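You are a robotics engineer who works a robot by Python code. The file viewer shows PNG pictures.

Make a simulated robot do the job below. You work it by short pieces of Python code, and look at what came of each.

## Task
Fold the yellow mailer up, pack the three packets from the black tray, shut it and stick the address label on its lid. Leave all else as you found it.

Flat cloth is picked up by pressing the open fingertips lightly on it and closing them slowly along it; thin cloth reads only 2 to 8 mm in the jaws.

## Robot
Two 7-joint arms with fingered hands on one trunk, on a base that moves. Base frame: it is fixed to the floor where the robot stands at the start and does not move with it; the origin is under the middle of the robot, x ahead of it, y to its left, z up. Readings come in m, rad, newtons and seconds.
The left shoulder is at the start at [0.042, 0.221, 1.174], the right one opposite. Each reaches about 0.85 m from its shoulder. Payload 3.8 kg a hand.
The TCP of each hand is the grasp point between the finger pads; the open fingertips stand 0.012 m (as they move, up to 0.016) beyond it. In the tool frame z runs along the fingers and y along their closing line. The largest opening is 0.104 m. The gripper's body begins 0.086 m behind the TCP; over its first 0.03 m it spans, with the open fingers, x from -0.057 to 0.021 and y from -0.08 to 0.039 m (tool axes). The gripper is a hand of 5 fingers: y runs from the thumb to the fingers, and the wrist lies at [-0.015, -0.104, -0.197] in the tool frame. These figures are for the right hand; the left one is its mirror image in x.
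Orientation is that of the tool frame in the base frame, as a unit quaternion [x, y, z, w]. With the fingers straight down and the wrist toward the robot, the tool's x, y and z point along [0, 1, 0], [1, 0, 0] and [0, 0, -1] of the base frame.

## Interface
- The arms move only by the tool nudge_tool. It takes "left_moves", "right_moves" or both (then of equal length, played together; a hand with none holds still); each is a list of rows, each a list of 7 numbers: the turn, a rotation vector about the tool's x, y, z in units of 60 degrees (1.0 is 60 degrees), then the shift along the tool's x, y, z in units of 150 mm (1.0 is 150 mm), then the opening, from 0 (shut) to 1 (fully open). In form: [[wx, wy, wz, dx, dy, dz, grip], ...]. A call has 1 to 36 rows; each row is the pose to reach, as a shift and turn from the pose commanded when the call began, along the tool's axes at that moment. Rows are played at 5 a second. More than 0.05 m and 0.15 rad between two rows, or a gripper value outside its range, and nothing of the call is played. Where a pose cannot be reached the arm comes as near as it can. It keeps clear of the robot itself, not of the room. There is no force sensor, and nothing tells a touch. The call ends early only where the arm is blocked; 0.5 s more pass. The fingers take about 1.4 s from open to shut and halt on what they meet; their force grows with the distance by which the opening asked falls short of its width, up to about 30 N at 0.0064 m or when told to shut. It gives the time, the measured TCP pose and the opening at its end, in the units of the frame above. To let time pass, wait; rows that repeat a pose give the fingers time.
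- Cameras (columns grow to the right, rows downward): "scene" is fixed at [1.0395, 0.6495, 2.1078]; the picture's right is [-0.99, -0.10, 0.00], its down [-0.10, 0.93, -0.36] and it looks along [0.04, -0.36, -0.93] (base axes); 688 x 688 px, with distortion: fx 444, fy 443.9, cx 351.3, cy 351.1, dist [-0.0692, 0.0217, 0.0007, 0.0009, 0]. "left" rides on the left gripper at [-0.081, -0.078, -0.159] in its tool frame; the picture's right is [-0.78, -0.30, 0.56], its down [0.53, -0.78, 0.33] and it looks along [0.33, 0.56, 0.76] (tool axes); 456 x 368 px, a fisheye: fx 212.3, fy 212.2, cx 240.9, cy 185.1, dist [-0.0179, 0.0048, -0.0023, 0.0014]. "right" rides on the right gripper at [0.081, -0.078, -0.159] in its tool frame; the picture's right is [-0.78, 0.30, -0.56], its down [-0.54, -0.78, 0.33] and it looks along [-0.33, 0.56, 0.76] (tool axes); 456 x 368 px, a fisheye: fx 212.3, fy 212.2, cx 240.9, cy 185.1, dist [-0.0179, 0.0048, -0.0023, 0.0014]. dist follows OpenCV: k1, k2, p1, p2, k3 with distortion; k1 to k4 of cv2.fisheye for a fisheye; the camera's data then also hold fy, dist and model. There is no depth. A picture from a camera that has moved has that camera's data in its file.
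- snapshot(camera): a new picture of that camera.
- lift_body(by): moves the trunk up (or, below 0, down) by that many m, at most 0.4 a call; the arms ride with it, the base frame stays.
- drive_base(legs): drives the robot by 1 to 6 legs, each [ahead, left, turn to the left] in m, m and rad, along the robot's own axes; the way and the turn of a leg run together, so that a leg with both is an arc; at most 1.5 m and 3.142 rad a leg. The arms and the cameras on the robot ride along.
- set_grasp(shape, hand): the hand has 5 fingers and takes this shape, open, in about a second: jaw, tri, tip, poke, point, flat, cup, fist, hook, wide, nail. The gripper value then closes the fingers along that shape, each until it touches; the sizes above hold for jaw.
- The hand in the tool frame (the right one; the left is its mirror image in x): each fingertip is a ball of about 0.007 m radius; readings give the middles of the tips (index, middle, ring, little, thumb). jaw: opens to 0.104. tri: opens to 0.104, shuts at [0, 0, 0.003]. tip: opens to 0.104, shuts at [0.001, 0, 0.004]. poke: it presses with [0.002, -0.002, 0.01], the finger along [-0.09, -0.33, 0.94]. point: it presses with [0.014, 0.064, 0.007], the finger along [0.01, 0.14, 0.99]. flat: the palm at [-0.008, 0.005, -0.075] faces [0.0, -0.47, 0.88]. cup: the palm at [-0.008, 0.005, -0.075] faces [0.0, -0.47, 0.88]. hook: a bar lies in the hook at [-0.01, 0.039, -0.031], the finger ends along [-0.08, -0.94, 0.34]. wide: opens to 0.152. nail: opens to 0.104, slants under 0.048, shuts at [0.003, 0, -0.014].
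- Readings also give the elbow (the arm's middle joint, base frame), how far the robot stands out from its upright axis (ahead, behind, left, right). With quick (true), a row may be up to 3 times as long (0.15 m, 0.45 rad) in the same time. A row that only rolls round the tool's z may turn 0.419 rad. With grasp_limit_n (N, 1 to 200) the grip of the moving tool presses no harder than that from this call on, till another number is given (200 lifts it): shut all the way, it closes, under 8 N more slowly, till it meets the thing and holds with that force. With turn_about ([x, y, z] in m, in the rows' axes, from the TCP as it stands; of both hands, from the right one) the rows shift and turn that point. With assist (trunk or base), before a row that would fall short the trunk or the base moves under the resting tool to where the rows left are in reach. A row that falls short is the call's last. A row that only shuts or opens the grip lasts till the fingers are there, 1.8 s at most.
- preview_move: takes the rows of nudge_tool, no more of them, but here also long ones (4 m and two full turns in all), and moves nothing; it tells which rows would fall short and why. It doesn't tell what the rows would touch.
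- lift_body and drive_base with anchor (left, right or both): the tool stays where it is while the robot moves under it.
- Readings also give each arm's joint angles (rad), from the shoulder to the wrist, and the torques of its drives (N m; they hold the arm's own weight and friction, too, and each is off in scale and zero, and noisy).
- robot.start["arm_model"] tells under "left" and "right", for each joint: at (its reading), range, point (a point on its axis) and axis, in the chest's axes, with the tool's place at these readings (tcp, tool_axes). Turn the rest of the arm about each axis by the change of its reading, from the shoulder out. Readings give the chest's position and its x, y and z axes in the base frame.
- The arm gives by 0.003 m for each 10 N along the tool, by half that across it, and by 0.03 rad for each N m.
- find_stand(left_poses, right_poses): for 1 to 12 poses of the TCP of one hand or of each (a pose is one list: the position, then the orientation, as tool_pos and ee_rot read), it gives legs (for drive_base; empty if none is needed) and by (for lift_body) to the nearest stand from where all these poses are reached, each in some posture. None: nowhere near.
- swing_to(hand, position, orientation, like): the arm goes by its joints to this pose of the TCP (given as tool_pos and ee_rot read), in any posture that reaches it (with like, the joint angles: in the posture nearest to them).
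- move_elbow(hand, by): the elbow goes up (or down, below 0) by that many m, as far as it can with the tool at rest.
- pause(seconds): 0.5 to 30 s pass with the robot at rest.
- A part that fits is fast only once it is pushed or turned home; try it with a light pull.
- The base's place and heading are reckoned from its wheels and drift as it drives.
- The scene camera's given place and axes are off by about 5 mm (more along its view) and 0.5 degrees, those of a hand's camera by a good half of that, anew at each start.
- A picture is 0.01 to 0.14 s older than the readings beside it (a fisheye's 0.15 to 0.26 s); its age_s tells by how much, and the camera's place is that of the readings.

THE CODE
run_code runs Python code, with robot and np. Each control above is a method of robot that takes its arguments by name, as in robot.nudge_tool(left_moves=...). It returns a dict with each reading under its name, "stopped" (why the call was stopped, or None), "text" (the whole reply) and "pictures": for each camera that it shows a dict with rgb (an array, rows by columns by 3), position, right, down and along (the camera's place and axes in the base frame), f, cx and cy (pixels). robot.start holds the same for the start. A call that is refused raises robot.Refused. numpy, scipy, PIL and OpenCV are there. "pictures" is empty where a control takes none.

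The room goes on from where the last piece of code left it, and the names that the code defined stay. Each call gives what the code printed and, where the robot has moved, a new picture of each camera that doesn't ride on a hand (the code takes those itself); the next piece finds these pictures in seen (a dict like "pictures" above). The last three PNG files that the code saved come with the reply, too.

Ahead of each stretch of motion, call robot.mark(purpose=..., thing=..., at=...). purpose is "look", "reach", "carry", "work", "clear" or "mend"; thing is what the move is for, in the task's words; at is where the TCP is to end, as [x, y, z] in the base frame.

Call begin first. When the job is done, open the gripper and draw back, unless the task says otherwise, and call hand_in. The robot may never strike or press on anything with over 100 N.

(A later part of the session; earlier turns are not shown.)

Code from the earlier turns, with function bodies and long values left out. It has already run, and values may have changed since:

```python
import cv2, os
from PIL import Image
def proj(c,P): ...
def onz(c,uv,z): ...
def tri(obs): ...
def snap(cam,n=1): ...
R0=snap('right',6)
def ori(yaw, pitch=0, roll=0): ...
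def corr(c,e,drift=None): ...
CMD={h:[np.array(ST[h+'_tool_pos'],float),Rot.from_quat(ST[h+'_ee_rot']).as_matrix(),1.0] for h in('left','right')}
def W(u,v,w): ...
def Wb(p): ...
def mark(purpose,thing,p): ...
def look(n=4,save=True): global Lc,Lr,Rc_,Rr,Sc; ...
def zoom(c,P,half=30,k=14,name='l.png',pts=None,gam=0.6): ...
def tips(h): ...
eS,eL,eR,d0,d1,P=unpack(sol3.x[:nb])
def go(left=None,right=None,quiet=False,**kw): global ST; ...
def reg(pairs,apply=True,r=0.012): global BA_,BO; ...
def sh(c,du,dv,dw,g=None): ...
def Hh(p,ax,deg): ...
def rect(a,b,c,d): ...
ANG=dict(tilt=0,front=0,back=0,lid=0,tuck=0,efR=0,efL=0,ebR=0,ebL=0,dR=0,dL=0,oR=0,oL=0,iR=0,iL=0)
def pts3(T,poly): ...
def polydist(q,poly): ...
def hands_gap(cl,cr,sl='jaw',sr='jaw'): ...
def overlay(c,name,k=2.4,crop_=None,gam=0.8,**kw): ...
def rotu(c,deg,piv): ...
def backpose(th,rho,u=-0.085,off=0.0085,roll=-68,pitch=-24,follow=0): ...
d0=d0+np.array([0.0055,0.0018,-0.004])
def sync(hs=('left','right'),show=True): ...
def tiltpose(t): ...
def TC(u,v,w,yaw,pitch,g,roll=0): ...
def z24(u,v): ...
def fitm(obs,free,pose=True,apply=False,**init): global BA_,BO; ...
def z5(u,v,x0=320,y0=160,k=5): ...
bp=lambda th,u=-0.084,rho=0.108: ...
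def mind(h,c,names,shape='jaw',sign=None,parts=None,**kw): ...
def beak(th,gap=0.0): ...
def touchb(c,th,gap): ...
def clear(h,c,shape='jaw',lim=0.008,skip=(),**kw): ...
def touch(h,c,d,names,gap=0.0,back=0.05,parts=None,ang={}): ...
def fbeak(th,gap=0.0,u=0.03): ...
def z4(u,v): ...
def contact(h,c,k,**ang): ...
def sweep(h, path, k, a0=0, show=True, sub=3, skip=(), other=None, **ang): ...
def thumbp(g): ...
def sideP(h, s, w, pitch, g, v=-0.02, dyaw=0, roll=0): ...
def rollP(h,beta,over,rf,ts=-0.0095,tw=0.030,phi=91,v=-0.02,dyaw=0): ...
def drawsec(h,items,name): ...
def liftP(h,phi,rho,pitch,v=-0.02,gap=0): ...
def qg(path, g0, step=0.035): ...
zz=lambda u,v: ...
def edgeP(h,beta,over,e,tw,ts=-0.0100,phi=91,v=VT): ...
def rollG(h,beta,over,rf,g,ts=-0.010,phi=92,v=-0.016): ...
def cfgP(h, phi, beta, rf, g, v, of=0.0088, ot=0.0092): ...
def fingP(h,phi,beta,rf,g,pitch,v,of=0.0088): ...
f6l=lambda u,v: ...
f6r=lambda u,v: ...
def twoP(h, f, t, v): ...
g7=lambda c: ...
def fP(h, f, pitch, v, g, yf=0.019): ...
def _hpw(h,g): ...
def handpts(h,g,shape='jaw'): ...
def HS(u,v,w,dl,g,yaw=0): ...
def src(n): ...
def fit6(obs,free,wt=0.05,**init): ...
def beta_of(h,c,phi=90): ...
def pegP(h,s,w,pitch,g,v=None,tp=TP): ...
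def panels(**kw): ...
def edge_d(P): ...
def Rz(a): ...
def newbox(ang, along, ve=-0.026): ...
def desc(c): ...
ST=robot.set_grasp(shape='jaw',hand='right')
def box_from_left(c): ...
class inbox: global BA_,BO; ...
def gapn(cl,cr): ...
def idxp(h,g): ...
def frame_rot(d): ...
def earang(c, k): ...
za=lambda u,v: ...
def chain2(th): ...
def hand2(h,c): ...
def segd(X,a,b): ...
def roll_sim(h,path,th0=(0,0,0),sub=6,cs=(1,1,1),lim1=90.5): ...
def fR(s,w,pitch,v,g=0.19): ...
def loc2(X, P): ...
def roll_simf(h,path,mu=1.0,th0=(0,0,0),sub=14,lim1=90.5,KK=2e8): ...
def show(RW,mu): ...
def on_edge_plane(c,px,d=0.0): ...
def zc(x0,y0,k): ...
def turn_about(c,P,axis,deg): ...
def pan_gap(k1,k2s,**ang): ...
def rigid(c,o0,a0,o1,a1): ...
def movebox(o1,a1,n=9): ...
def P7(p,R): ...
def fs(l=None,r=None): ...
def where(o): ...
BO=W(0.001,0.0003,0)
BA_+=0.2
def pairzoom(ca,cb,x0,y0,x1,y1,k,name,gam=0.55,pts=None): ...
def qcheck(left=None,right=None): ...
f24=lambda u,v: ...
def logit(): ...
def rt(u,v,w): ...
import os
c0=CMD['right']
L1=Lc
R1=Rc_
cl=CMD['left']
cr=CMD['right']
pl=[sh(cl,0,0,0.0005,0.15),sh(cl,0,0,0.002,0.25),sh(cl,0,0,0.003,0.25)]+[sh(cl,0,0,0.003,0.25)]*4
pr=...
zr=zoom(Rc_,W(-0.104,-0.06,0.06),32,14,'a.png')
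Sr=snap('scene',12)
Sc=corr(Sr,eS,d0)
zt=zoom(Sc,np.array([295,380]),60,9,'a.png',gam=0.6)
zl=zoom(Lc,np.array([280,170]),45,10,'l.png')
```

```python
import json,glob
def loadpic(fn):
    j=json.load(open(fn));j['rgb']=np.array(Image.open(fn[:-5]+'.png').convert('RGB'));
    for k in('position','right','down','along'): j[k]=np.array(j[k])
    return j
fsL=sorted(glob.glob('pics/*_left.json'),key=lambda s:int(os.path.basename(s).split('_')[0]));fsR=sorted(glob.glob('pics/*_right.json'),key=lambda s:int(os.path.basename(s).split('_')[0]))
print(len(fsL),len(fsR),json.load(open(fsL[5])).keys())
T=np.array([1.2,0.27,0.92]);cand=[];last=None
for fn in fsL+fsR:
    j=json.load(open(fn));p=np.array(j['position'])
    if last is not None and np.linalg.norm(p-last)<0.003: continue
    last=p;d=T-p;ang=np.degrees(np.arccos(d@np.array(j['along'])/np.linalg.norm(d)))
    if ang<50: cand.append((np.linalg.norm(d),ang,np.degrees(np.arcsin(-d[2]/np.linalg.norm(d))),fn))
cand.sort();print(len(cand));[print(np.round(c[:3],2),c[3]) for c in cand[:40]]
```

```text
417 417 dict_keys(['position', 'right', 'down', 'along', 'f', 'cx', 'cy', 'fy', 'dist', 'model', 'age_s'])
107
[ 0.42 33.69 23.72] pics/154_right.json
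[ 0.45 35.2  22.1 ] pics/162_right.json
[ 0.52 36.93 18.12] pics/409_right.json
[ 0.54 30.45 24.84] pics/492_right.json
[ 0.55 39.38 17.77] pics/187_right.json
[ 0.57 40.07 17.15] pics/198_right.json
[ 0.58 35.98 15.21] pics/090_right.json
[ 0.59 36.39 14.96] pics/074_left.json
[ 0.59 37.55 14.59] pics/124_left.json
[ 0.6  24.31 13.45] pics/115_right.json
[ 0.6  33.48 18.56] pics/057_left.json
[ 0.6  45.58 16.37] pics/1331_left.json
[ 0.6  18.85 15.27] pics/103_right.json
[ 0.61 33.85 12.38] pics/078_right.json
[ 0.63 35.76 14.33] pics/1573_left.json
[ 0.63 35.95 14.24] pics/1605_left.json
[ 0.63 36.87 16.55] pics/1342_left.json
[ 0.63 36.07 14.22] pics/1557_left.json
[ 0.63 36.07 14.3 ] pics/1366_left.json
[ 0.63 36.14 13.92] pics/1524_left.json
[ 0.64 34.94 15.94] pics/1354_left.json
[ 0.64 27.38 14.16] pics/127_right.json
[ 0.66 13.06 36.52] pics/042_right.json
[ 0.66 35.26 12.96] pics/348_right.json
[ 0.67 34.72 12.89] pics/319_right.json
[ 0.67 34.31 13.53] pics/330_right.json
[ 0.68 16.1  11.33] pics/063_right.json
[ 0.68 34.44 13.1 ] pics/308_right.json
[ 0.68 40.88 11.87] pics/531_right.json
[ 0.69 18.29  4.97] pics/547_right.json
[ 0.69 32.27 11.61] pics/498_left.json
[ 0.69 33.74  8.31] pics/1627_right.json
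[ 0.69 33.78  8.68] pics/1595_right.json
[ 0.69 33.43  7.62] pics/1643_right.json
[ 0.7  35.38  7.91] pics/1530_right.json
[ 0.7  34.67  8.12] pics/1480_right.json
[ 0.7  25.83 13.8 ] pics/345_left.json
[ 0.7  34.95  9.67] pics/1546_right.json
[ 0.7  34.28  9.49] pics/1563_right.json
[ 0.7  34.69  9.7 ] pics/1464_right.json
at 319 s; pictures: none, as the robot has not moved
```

```python
def virt(c,P,half=0.2,n=450,gam=0.6):
    # upright pinhole view toward P
    a=P-c['position'];D=np.linalg.norm(a);a/=D;r=np.cross(a,[0,0,1]);r/=np.linalg.norm(r);dn=np.cross(a,r)
    X,Y=np.meshgrid(np.linspace(-half,half,n),np.linspace(-half*0.6,half*0.6,int(n*0.6)))
    Q=P+X[...,None]*r+Y[...,None]*dn
    uv=proj(c,Q.reshape(-1,3)).reshape(*X.shape,2).astype(np.float32)
    im=cv2.remap(c['rgb'],uv[...,0],uv[...,1],cv2.INTER_CUBIC);return (255*(im/255.)**gam).astype(np.uint8)
names=['154_right','162_right','409_right','492_right','090_right','074_left','124_left','057_left','1573_left','042_right','498_left','345_left']
ims=[virt(loadpic('pics/%s.json'%n),T) for n in names]
Image.fromarray(np.vstack([np.hstack(ims[i:i+3]) for i in(0,3,6,9)])).save('a.png')
```

```text
at 319 s; pictures: a.png
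```

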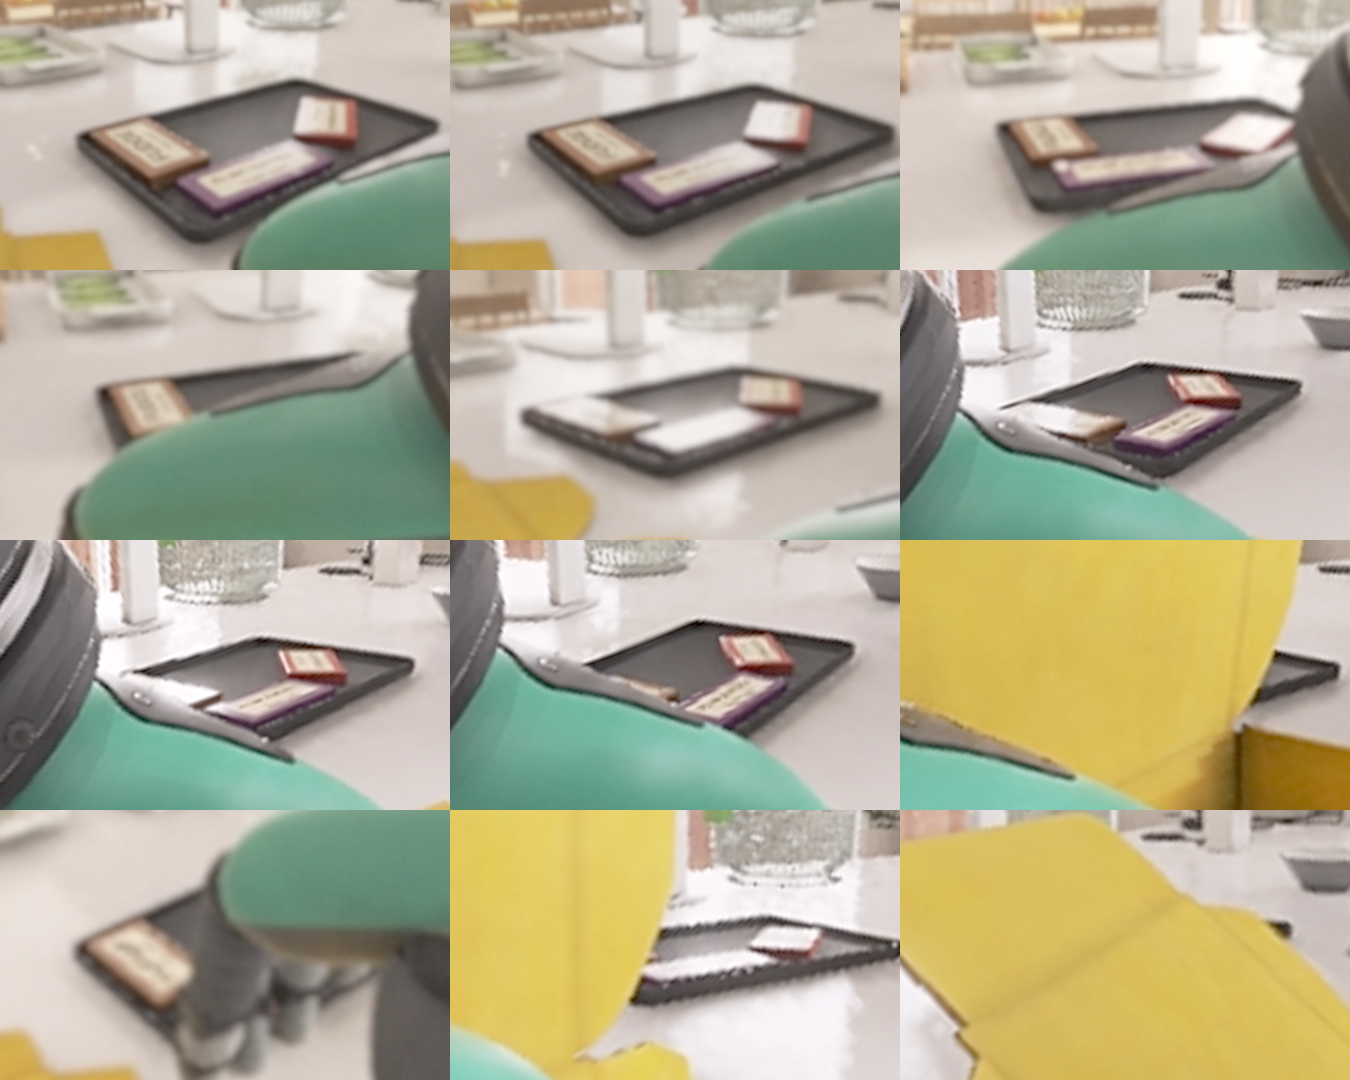

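```python
def avgpic(n,cam,k=4):
    c=loadpic('pics/%03d_%s.json'%(n,cam));ims=[c['rgb'].astype(float)]
    for i in range(1,k+4):
        try:
            d=loadpic('pics/%03d_%s.json'%(n+i,cam))
            if np.linalg.norm(d['position']-c['position'])<0.002: ims.append(d['rgb'].astype(float))
        except Exception: pass
    c['rgb']=np.mean(ims,0).round().astype(np.uint8);return c
cA=corr(avgpic(154,'right'),eR);cB=corr(avgpic(74,'left'),eL);cC=corr(avgpic(409,'right'),eR)
Image.fromarray(virt(cA,T,0.19,1200,0.55)).save('a.png')
Image.fromarray(virt(cB,T,0.19,1200,0.55)).save('l.png')
Image.fromarray(virt(cC,T,0.19,1200,0.55)).save('r.png')
```

```text
at 319 s; pictures: a.png, l.png, r.png
```

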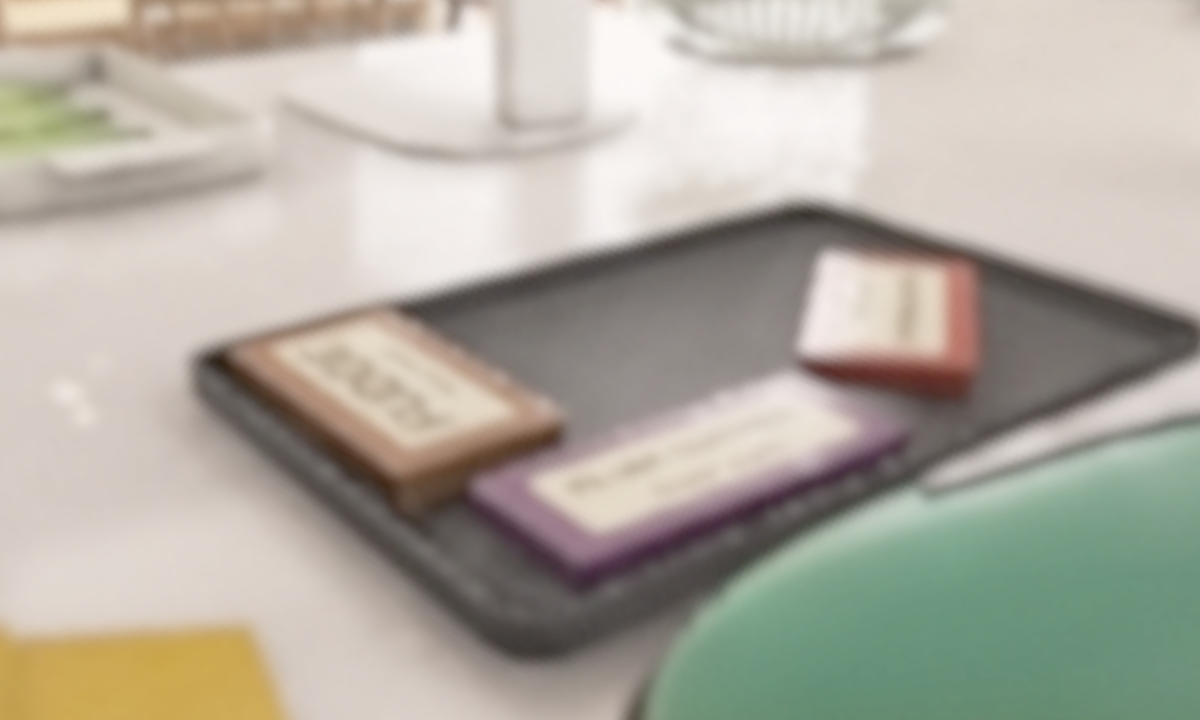

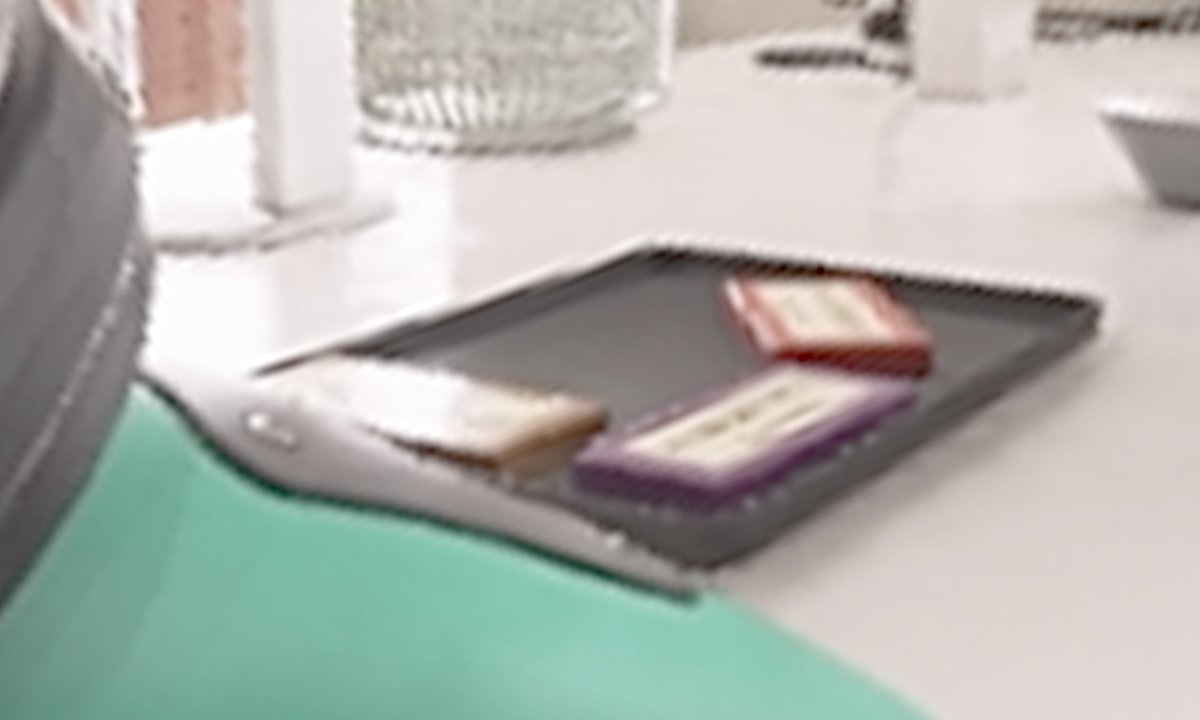

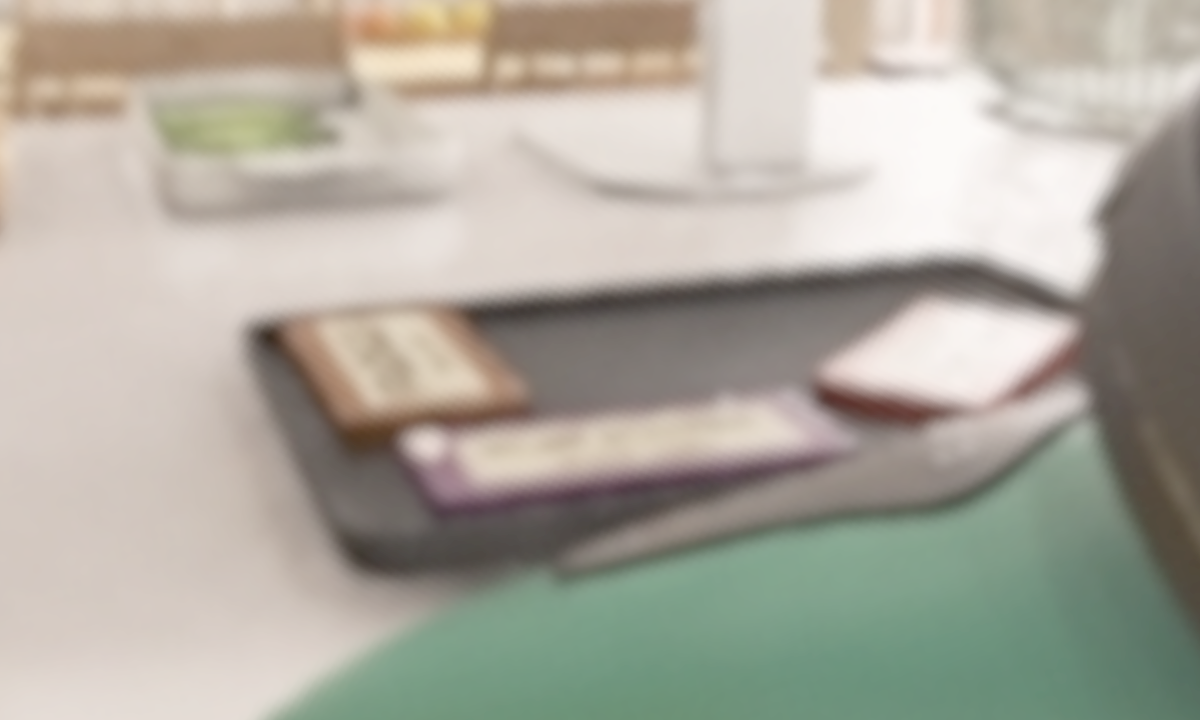

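```python
def Z(px,z): return np.ravel(onz(Sc,zt(*px),z))
PK={'red':[(388,310),(503,432),(255,645),(137,513)],'plum':[(531,260),(914,243),(919,398),(535,415)],'fudge':[(768,437),(968,428),(985,783),(783,793)]}
TR=[(75,262),(985,210),(1020,800),(58,855)]
e1=np.array([np.cos(np.radians(7.1)),np.sin(np.radians(7.1)),0]);e2=np.cross([0,0,1],e1)
for k,v in PK.items():
    Q=np.array([Z(p,0.917) for p in v]);print(k,np.round(Q[:,:2],4).tolist(),'centre',np.round(Q.mean(0),4),'sides',np.round(np.linalg.norm(Q-np.roll(Q,-1,0),axis=1),4),'dirs',np.round([np.degrees(np.arctan2(*(b-a)[[1,0]])) for a,b in zip(Q,np.roll(Q,-1,0))],1))
    print('   edge frame',np.round(np.c_[Q@e1,edge_d(Q[:,:2]) if False else [edge_d(q[:2]) for q in Q]],4).tolist())
Q=np.array([Z(p,0.915) for p in TR]);print('tray',np.round(Q[:,:2],4).tolist(),np.round(np.c_[Q@e1,[edge_d(q[:2]) for q in Q]],4).tolist())
def vpx(c,P,half,n,u,v):
    a=P-c['position'];a/=np.linalg.norm(a);r=np.cross(a,[0,0,1]);r/=np.linalg.norm(r);dn=np.cross(a,r)
    return proj(c,P+(u/(n-1)*2-1)*half*r+(v/(int(n*.6)-1)*2-1)*half*.6*dn)[0]
S00=corr(Sr,eS)
for nm,sp,hp in[('fudge near-left',(968,428),(400,482)),('fudge near-right',(768,437),(563,413)),('plum near-left',(914,243),(580,568)),('plum far-left',(919,398),(470,487)),('red',(388,310),(975,372)),('red2',(503,432),(798,352))]:
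    for S_ in(S00,):
        q=tri([(S_,zt(*sp)),(cA,vpx(cA,T,0.19,1200,*hp))]);print(nm,q)
```

```text
red [[1.3087, 0.2086], [1.2661, 0.2466], [1.3339, 0.3232], [1.378, 0.2836]] centre [1.3217 0.2655 0.917 ] sides [0.0571 0.1022 0.0592 0.1021] dirs [ 138.3   48.5  -41.8 -132.7]
   edge frame [[1.3245, 0.4167], [1.2869, 0.4597], [1.3636, 0.5273], [1.4025, 0.4826]]
plum [[1.2651, 0.1875], [1.1424, 0.1708], [1.1356, 0.2237], [1.2567, 0.24]] centre [1.1999 0.2055 0.917 ] sides [0.1238 0.0533 0.1223 0.0532] dirs [-172.3   97.4    7.7  -81. ]
   edge frame [[1.2786, 0.4011], [1.1547, 0.3998], [1.1545, 0.4531], [1.2768, 0.4543]]
fudge [[1.182, 0.2409], [1.1191, 0.2324], [1.1031, 0.3469], [1.1645, 0.3555]] centre [1.1422 0.2939 0.917 ] sides [0.0635 0.1157 0.0621 0.1159] dirs [-172.3   97.9    7.9  -81.3]
   edge frame [[1.2027, 0.4644], [1.1392, 0.4638], [1.1375, 0.5794], [1.1995, 0.5803]]
tray [[1.4132, 0.2002], [1.1207, 0.1565], [1.092, 0.3508], [1.3845, 0.3943]] [[1.4271, 0.3955], [1.1315, 0.3883], [1.1269, 0.5846], [1.4226, 0.5916]]
fudge near-left (array([1.1111, 0.2322, 0.9163]), [2.1617746169610976, 3.838640097628931])
fudge near-right (array([1.17  , 0.2433, 0.9189]), [0.87666063124068, 1.4418600055889506])
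plum near-left (array([1.1337, 0.1711, 0.9168]), [1.6419720219209708, 3.3087645083447836])
plum far-left (array([1.1275, 0.223 , 0.9148]), [2.0596598596734976, 3.6832584668074233])
red (array([1.2982, 0.2104, 0.9162]), [1.263263343443226, 1.8537765506317945])
red2 (array([1.256 , 0.248 , 0.9176]), [1.66669998757619, 2.4460635062269187])
at 319 s; pictures: none, as the robot has not moved
```

```python
print(robot.start['text'][:1500])
def orth(c,cx,cy,z,half,n=700,rot=0):
    X,Y=np.meshgrid(np.linspace(-half,half,n),np.linspace(half,-half,n));cs,sn=np.cos(rot),np.sin(rot)
    Q=np.c_[cx+cs*X.ravel()-sn*Y.ravel(),cy+sn*X.ravel()+cs*Y.ravel(),np.full(n*n,z)]
    uv=proj(c,Q).reshape(n,n,2).astype(np.float32);im=cv2.remap(c['rgb'],uv[...,0],uv[...,1],cv2.INTER_CUBIC)
    im=(255*(im/255.)**0.7).astype(np.uint8)
    for g_ in np.arange(-half,half+1e-6,0.1):
        k=int(round((g_+half)/(2*half)*(n-1)));im[k,::4]=(255,0,0);im[::4,k]=(255,0,0)
    return im
x,y,th=ST['robot x, y, heading']
Image.fromarray(np.hstack([orth(R0,0,0,0.17,0.5),orth(R1 if False else loadpic('pics/1643_right.json'),x,y,0.17,0.5,rot=th)])).save('a.png')
```

```text
t: 0.0
left_tool_pos: [0.5151, 0.3234, 1.1316]
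left_ee_rot: [0.707, 0.707, 0.0, -0.001]
left_gripper_width: 0.1039
left_shape: jaw
left_fingertips: [[-0.0064, 0.0579, 0.0026], [0.0114, 0.0589, 0.0033], [0.0279, 0.0604, 0.0005], [0.043, 0.0572, -0.0192], [-0.0001, -0.0588, 0.0023]]
left_joint angles: [1.025, 0.771, -0.15, 1.873, 0.855, -1.937, 0.339]
left_joint torques: [12.37, 5.03, 4.71, 2.4, -0.17, 0.78, 0.02]
left_elbow: [0.2267, 0.4217, 1.0655]
right_tool_pos: [0.4585, -0.0839, 1.1543]
right_ee_rot: [0.708, 0.707, 0.0, 0.0]
right_gripper_width: 0.1036
right_shape: jaw
right_fingertips: [[0.0059, 0.0577, 0.003], [-0.0111, 0.0591, 0.0041], [-0.0276, 0.059, -0.0001], [-0.0431, 0.057, -0.0194], [-0.0007, -0.0593, 0.0026]]
right_joint angles: [1.787, 0.695, -1.126, 2.026, 1.229, -1.812, 1.199]
right_joint torques: [13.92, -0.55, 6.75, -0.96, -0.69, 0.29, -0.05]
right_elbow: [0.2815, -0.3845, 1.2095]
trunk travel left (down, up): [-0.25, 0.206]
robot x, y, heading: [0.0022, -0.0024, -0.004]
stands out: [0.591, 0.316, 0.498, 0.457]
chest position: [0.0024, 0.0006, 1.1781]
chest axes: [[0.9936, 0.0, -0.113], [0.0, 1.0, -0.0001], [0.113, 0.0, 0.9936]]
at 319 s; pictures: a.png
```

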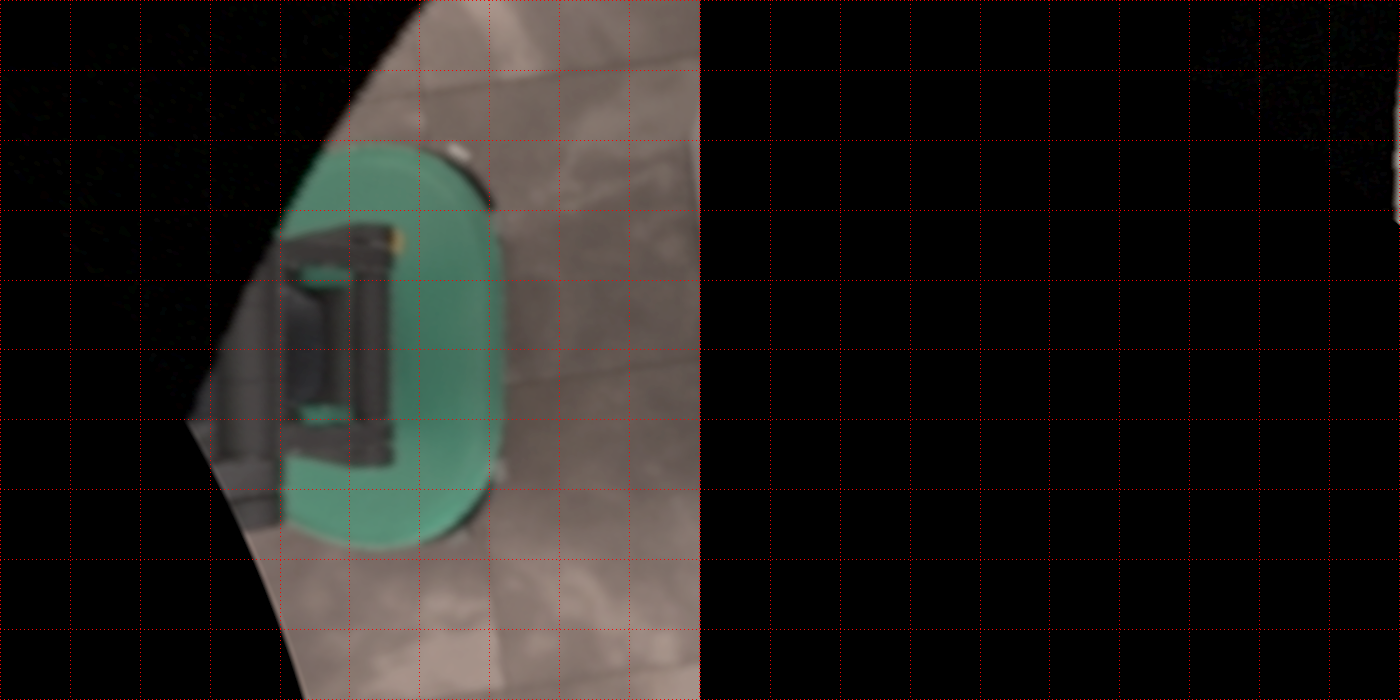

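```python
def okview(P,maxang=50):
    out=[];last=None
    for fn in fsL+fsR:
        j=json.load(open(fn));p=np.array(j['position'])
        if last is not None and np.linalg.norm(p-last)<0.01: continue
        last=p;d=P-p;ang=np.degrees(np.arccos(d@np.array(j['along'])/np.linalg.norm(d)))
        if ang<maxang and edge_d(p[:2])<-0.08: out.append((round(float(edge_d(p[:2])),2),round(ang),fn))
    return sorted(out)
P=np.array([1.1,-0.24,0.2]);o=okview(P,62);print(o[:24])
ims=[virt(loadpic(x[2]),P,0.6,450,0.6) for x in o[:12]]
while len(ims)<12: ims.append(ims[0]*0)
Image.fromarray(np.vstack([np.hstack(ims[i:i+3]) for i in(0,3,6,9)])).save('a.png')
```

```text
[(-0.16, 15, 'pics/031_right.json'), (-0.14, 54, 'pics/1153_right.json'), (-0.13, 49, 'pics/668_left.json'), (-0.13, 57, 'pics/1095_left.json'), (-0.12, 30, 'pics/286_right.json'), (-0.12, 32, 'pics/251_right.json'), (-0.12, 49, 'pics/371_left.json'), (-0.12, 49, 'pics/895_left.json'), (-0.12, 56, 'pics/1162_right.json'), (-0.12, 56, 'pics/531_right.json'), (-0.12, 60, 'pics/728_left.json'), (-0.11, 42, 'pics/816_left.json'), (-0.11, 43, 'pics/957_left.json'), (-0.1, 26, 'pics/1120_left.json'), (-0.1, 28, 'pics/910_left.json'), (-0.1, 38, 'pics/1286_right.json'), (-0.09, 27, 'pics/1104_left.json')]
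at 319 s; pictures: a.png
```

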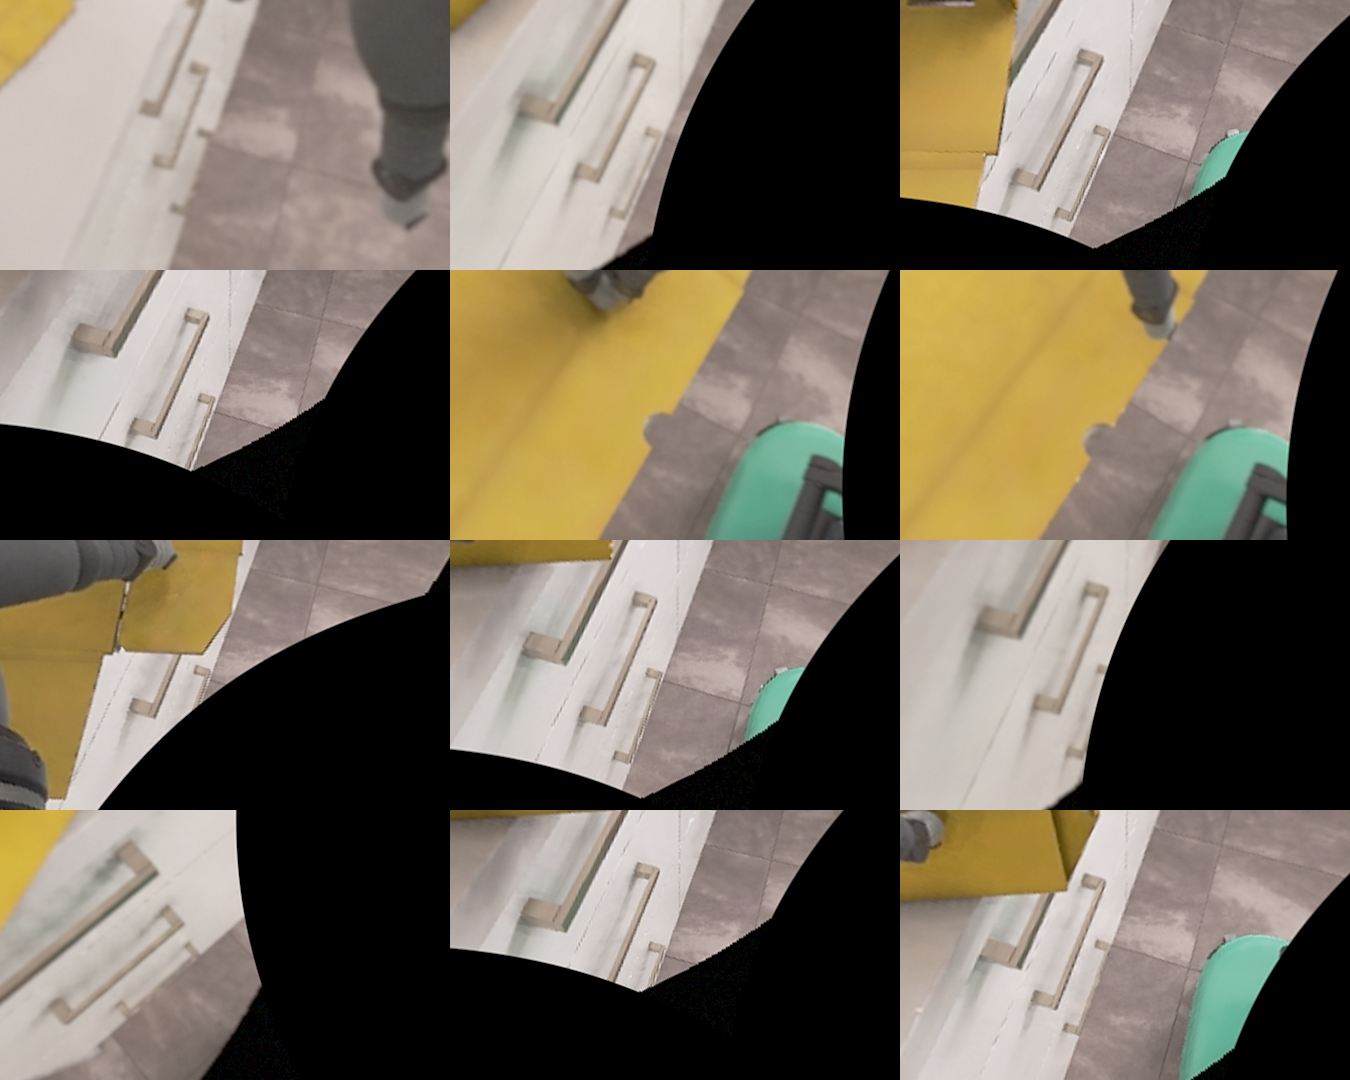

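```python
c=loadpic('pics/895_left.json');c=corr(c,eL)
for uv in[(268,0),(180,269)]:
    px=vpx(c,P,0.6,450,*uv)
    print([ (z,round(float(edge_d(np.ravel(onz(c,px,z))[:2])),3)) for z in(0.0,0.1,0.15)])
obs=[(Lc,'base',(-.108,-.0695),zl(758,650)),(Lc,'back',(.1055,.131),f24(343,307)),(Lc,'base',(.101,.067),f24(418,341)),
(Lc,'front',(-.1055,-.133),zl(470,305)),(Lc,'oL',(-.171,-.0695),zl(487,345)),(Lc,'lid',(.098,.265),f24(180,197)),
(Rc_,'front',(-.1055,-.133),zr(435,460)),(Rc_,'base',(-.1055,-.069),f24(487,622)),(Rc_,'lid',(-.098,.265),f24(660,255)),(Rc_,'lid',(.098,.265),f24(897,395))]
r=fitm(obs,['front','back','lid','oL'],apply=True);ANG.update(r);print(BO,BA_)
overlay(Sc,'r.png',6,(320,210,470,320))
PC={k:np.mean([Z(p,0.917) for p in v],0) for k,v in PK.items()}
def WP(p,z,yaw,pitch=0,roll=0,g=0.7): return [np.array([p[0],p[1],z]),ori(yaw,pitch,roll),g]
for roll in(15,-15):
    c=WP(PC['plum'],0.914,187.7,0,roll);print(roll,'wrist',c[0]+c[1]@np.array([-0.015,-0.104,-0.197]))
```

```text
[(0.0, 0.046), (0.1, 0.03), (0.15, 0.022)]
[(0.0, 0.013), (0.1, 0.001), (0.15, -0.006)]
du,dv mm, turn [-4.4  2.6  2.8] {'front': np.float64(88.6), 'back': np.float64(82.7), 'lid': np.float64(12.8), 'oL': np.float64(89.1)} res [0.3 1.3 0.2 1.2 0.6 1.4 0.7 2.2 1.8 1.1]
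[ 1.0212 -0.1018  0.9   ] 21.644045057264677
15 wrist [1.2942 0.2843 1.1004]
-15 wrist [1.3079 0.1833 1.1082]
at 319 s; pictures: r.png
```

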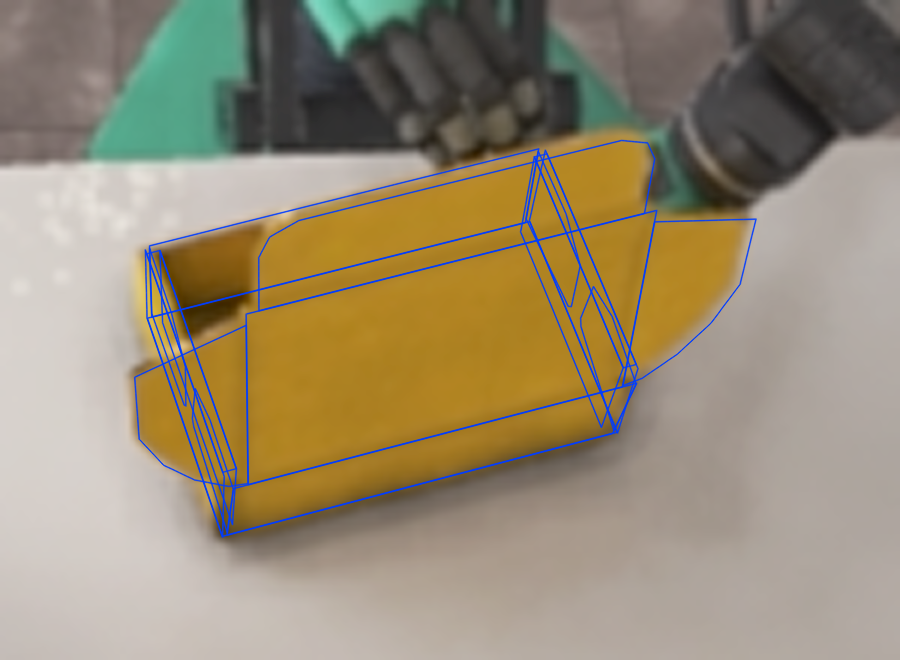

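```python
def shiftp(p,a,b): return p+a*e1+b*e2
box=[TC(0,-0.005,0.03,180,0,0.7,-12)]
for rp,rf,dn in[(-10,-20,0.015),(-15,-30,0.02),(0,-10,0.015),(-20,-40,0.025)]:
    G=[WP(PC['red'],0.914,138.3,0,rp),WP(PC['plum'],0.914,187.7,0,rp),WP(shiftp(PC['fudge'],0,-dn),0.914,187.9,0,rf)]
    for nm,S_ in[('red',G[:1]),('plum',G[1:2]),('fudge',G[2:]),('all',G+box)]:
        o=fs(r=S_)
        try: print(rp,rf,nm,where(o) if o.get('legs') is not None else o.get('text')[:100])
        except Exception as e: print(rp,rf,nm,o)
G=[WP(PC['fudge'],0.914,97.9,4,0)];o=fs(r=G);print('fudge ends',where(o) if o.get('legs') is not None else o.get('text')[:100])
print(o['text'])
```

```text
-10 -20 red (array([  1.21 ,  -0.51 , 129.603,  -0.285]), -0.2)
-10 -20 plum (array([  1.21 ,  -0.51 , 129.603,  -0.285]), -0.2)
-10 -20 fudge (array([  1.284,  -0.498, 159.569,  -0.281]), -0.2)
-10 -20 all (array([  1.21 ,  -0.51 , 129.603,  -0.285]), -0.2)
-15 -30 red (array([  1.21 ,  -0.51 , 129.603,  -0.285]), -0.1)
-15 -30 plum (array([  1.21 ,  -0.51 , 129.603,  -0.285]), -0.2)
-15 -30 fudge (array([  1.21 ,  -0.51 , 129.603,  -0.285]), -0.3)
-15 -30 all (array([  1.21 ,  -0.51 , 129.603,  -0.285]), -0.2)
0 -10 red (array([  1.284,  -0.498, 129.603,  -0.281]), -0.2)
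0 -10 plum (array([  1.284,  -0.498, 159.569,  -0.281]), -0.2)
0 -10 fudge (array([  1.284,  -0.498, 159.569,  -0.281]), -0.2)
0 -10 all (array([  1.358,  -0.485, 159.569,  -0.278]), -0.2)
-20 -40 red (array([  1.21 ,  -0.51 , 114.592,  -0.285]), -0.2)
-20 -40 plum (array([  1.137,  -0.523, 129.603,  -0.288]), -0.2)
-20 -40 fudge (array([  1.137,  -0.523, 129.603,  -0.288]), -0.2)
-20 -40 all (array([  1.137,  -0.523, 129.603,  -0.288]), -0.2)
fudge ends (array([  1.137,  -0.523, 129.603,  -0.288]), -0.2)
legs: [[0.15, -0.15, 0.0], [0.0, 0.0, 0.524]]
by: -0.2
at 319 s; pictures: scene
```

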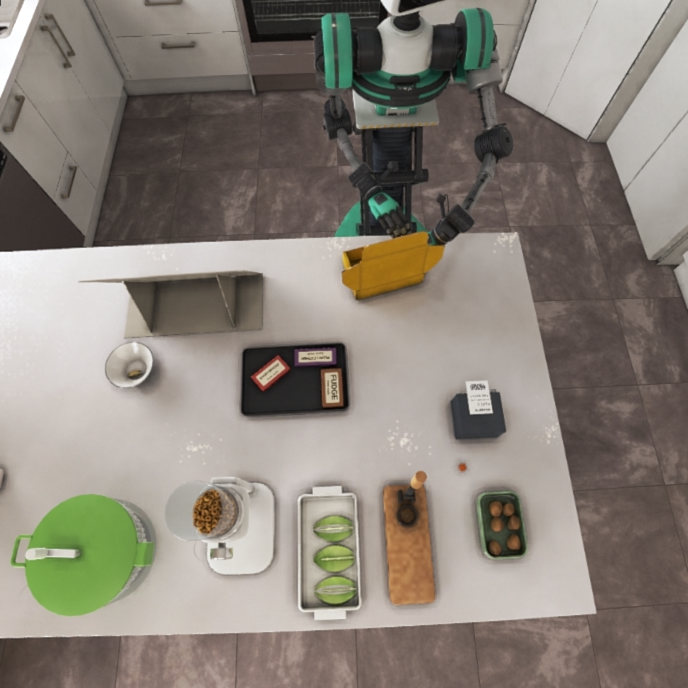

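```python
x,y,th=ST['robot x, y, heading']
cand=[]
for fn in fsR[-80:]:
    j=json.load(open(fn))
    if np.linalg.norm(np.array(j['position'])-W(0.18,-0.15,0.18))<0.06: cand.append(fn)
print(cand[:3],cand[-3:])
cR=corr(loadpic(cand[-1]),eR)
rows_=[np.hstack([orth(cR,x,y,z,0.4,480,th),orth(Lc,x,y,z,0.4,480,th),orth(corr(R0,eR),0,0,z,0.4,480)]) for z in(0.17,0.25)]
Image.fromarray(np.vstack(rows_)).save('a.png')
```

```text
['pics/1402_right.json', 'pics/1403_right.json'] ['pics/1402_right.json', 'pics/1403_right.json']
at 319 s; pictures: a.png
```

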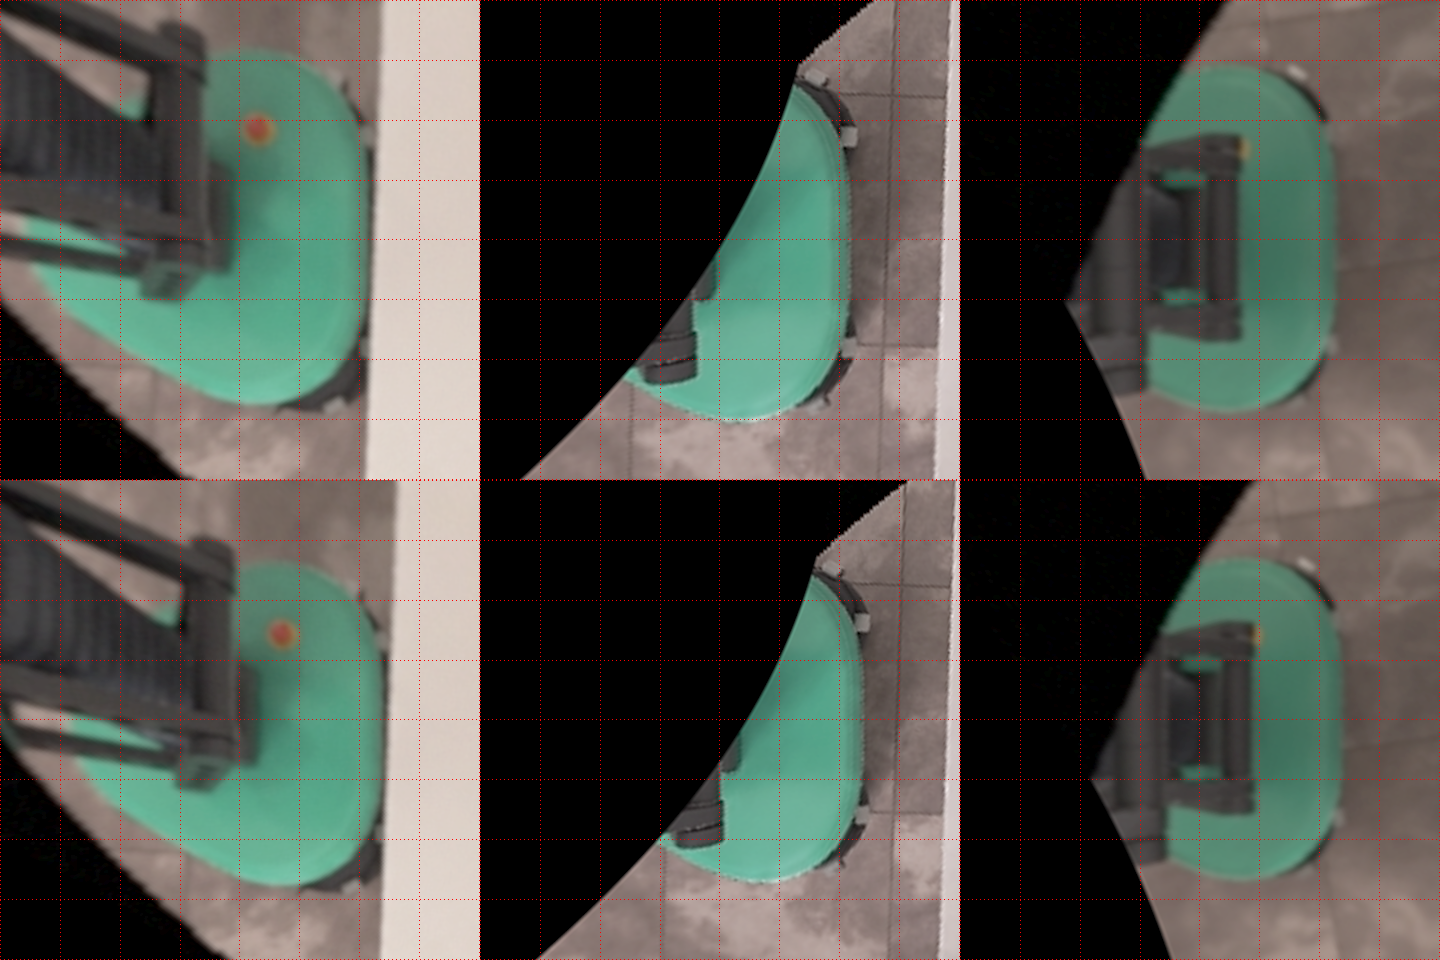

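```python
zs=zoom(Sc,np.array([235,300]),45,10,'a.png',gam=0.8)
zc_=zoom(Lc,np.array([160,45]),65,7,'l.png',gam=0.9)
```

```text
a.png origin 190 255 k 10
l.png origin 95 0 k 7
at 319 s; pictures: a.png, l.png
```

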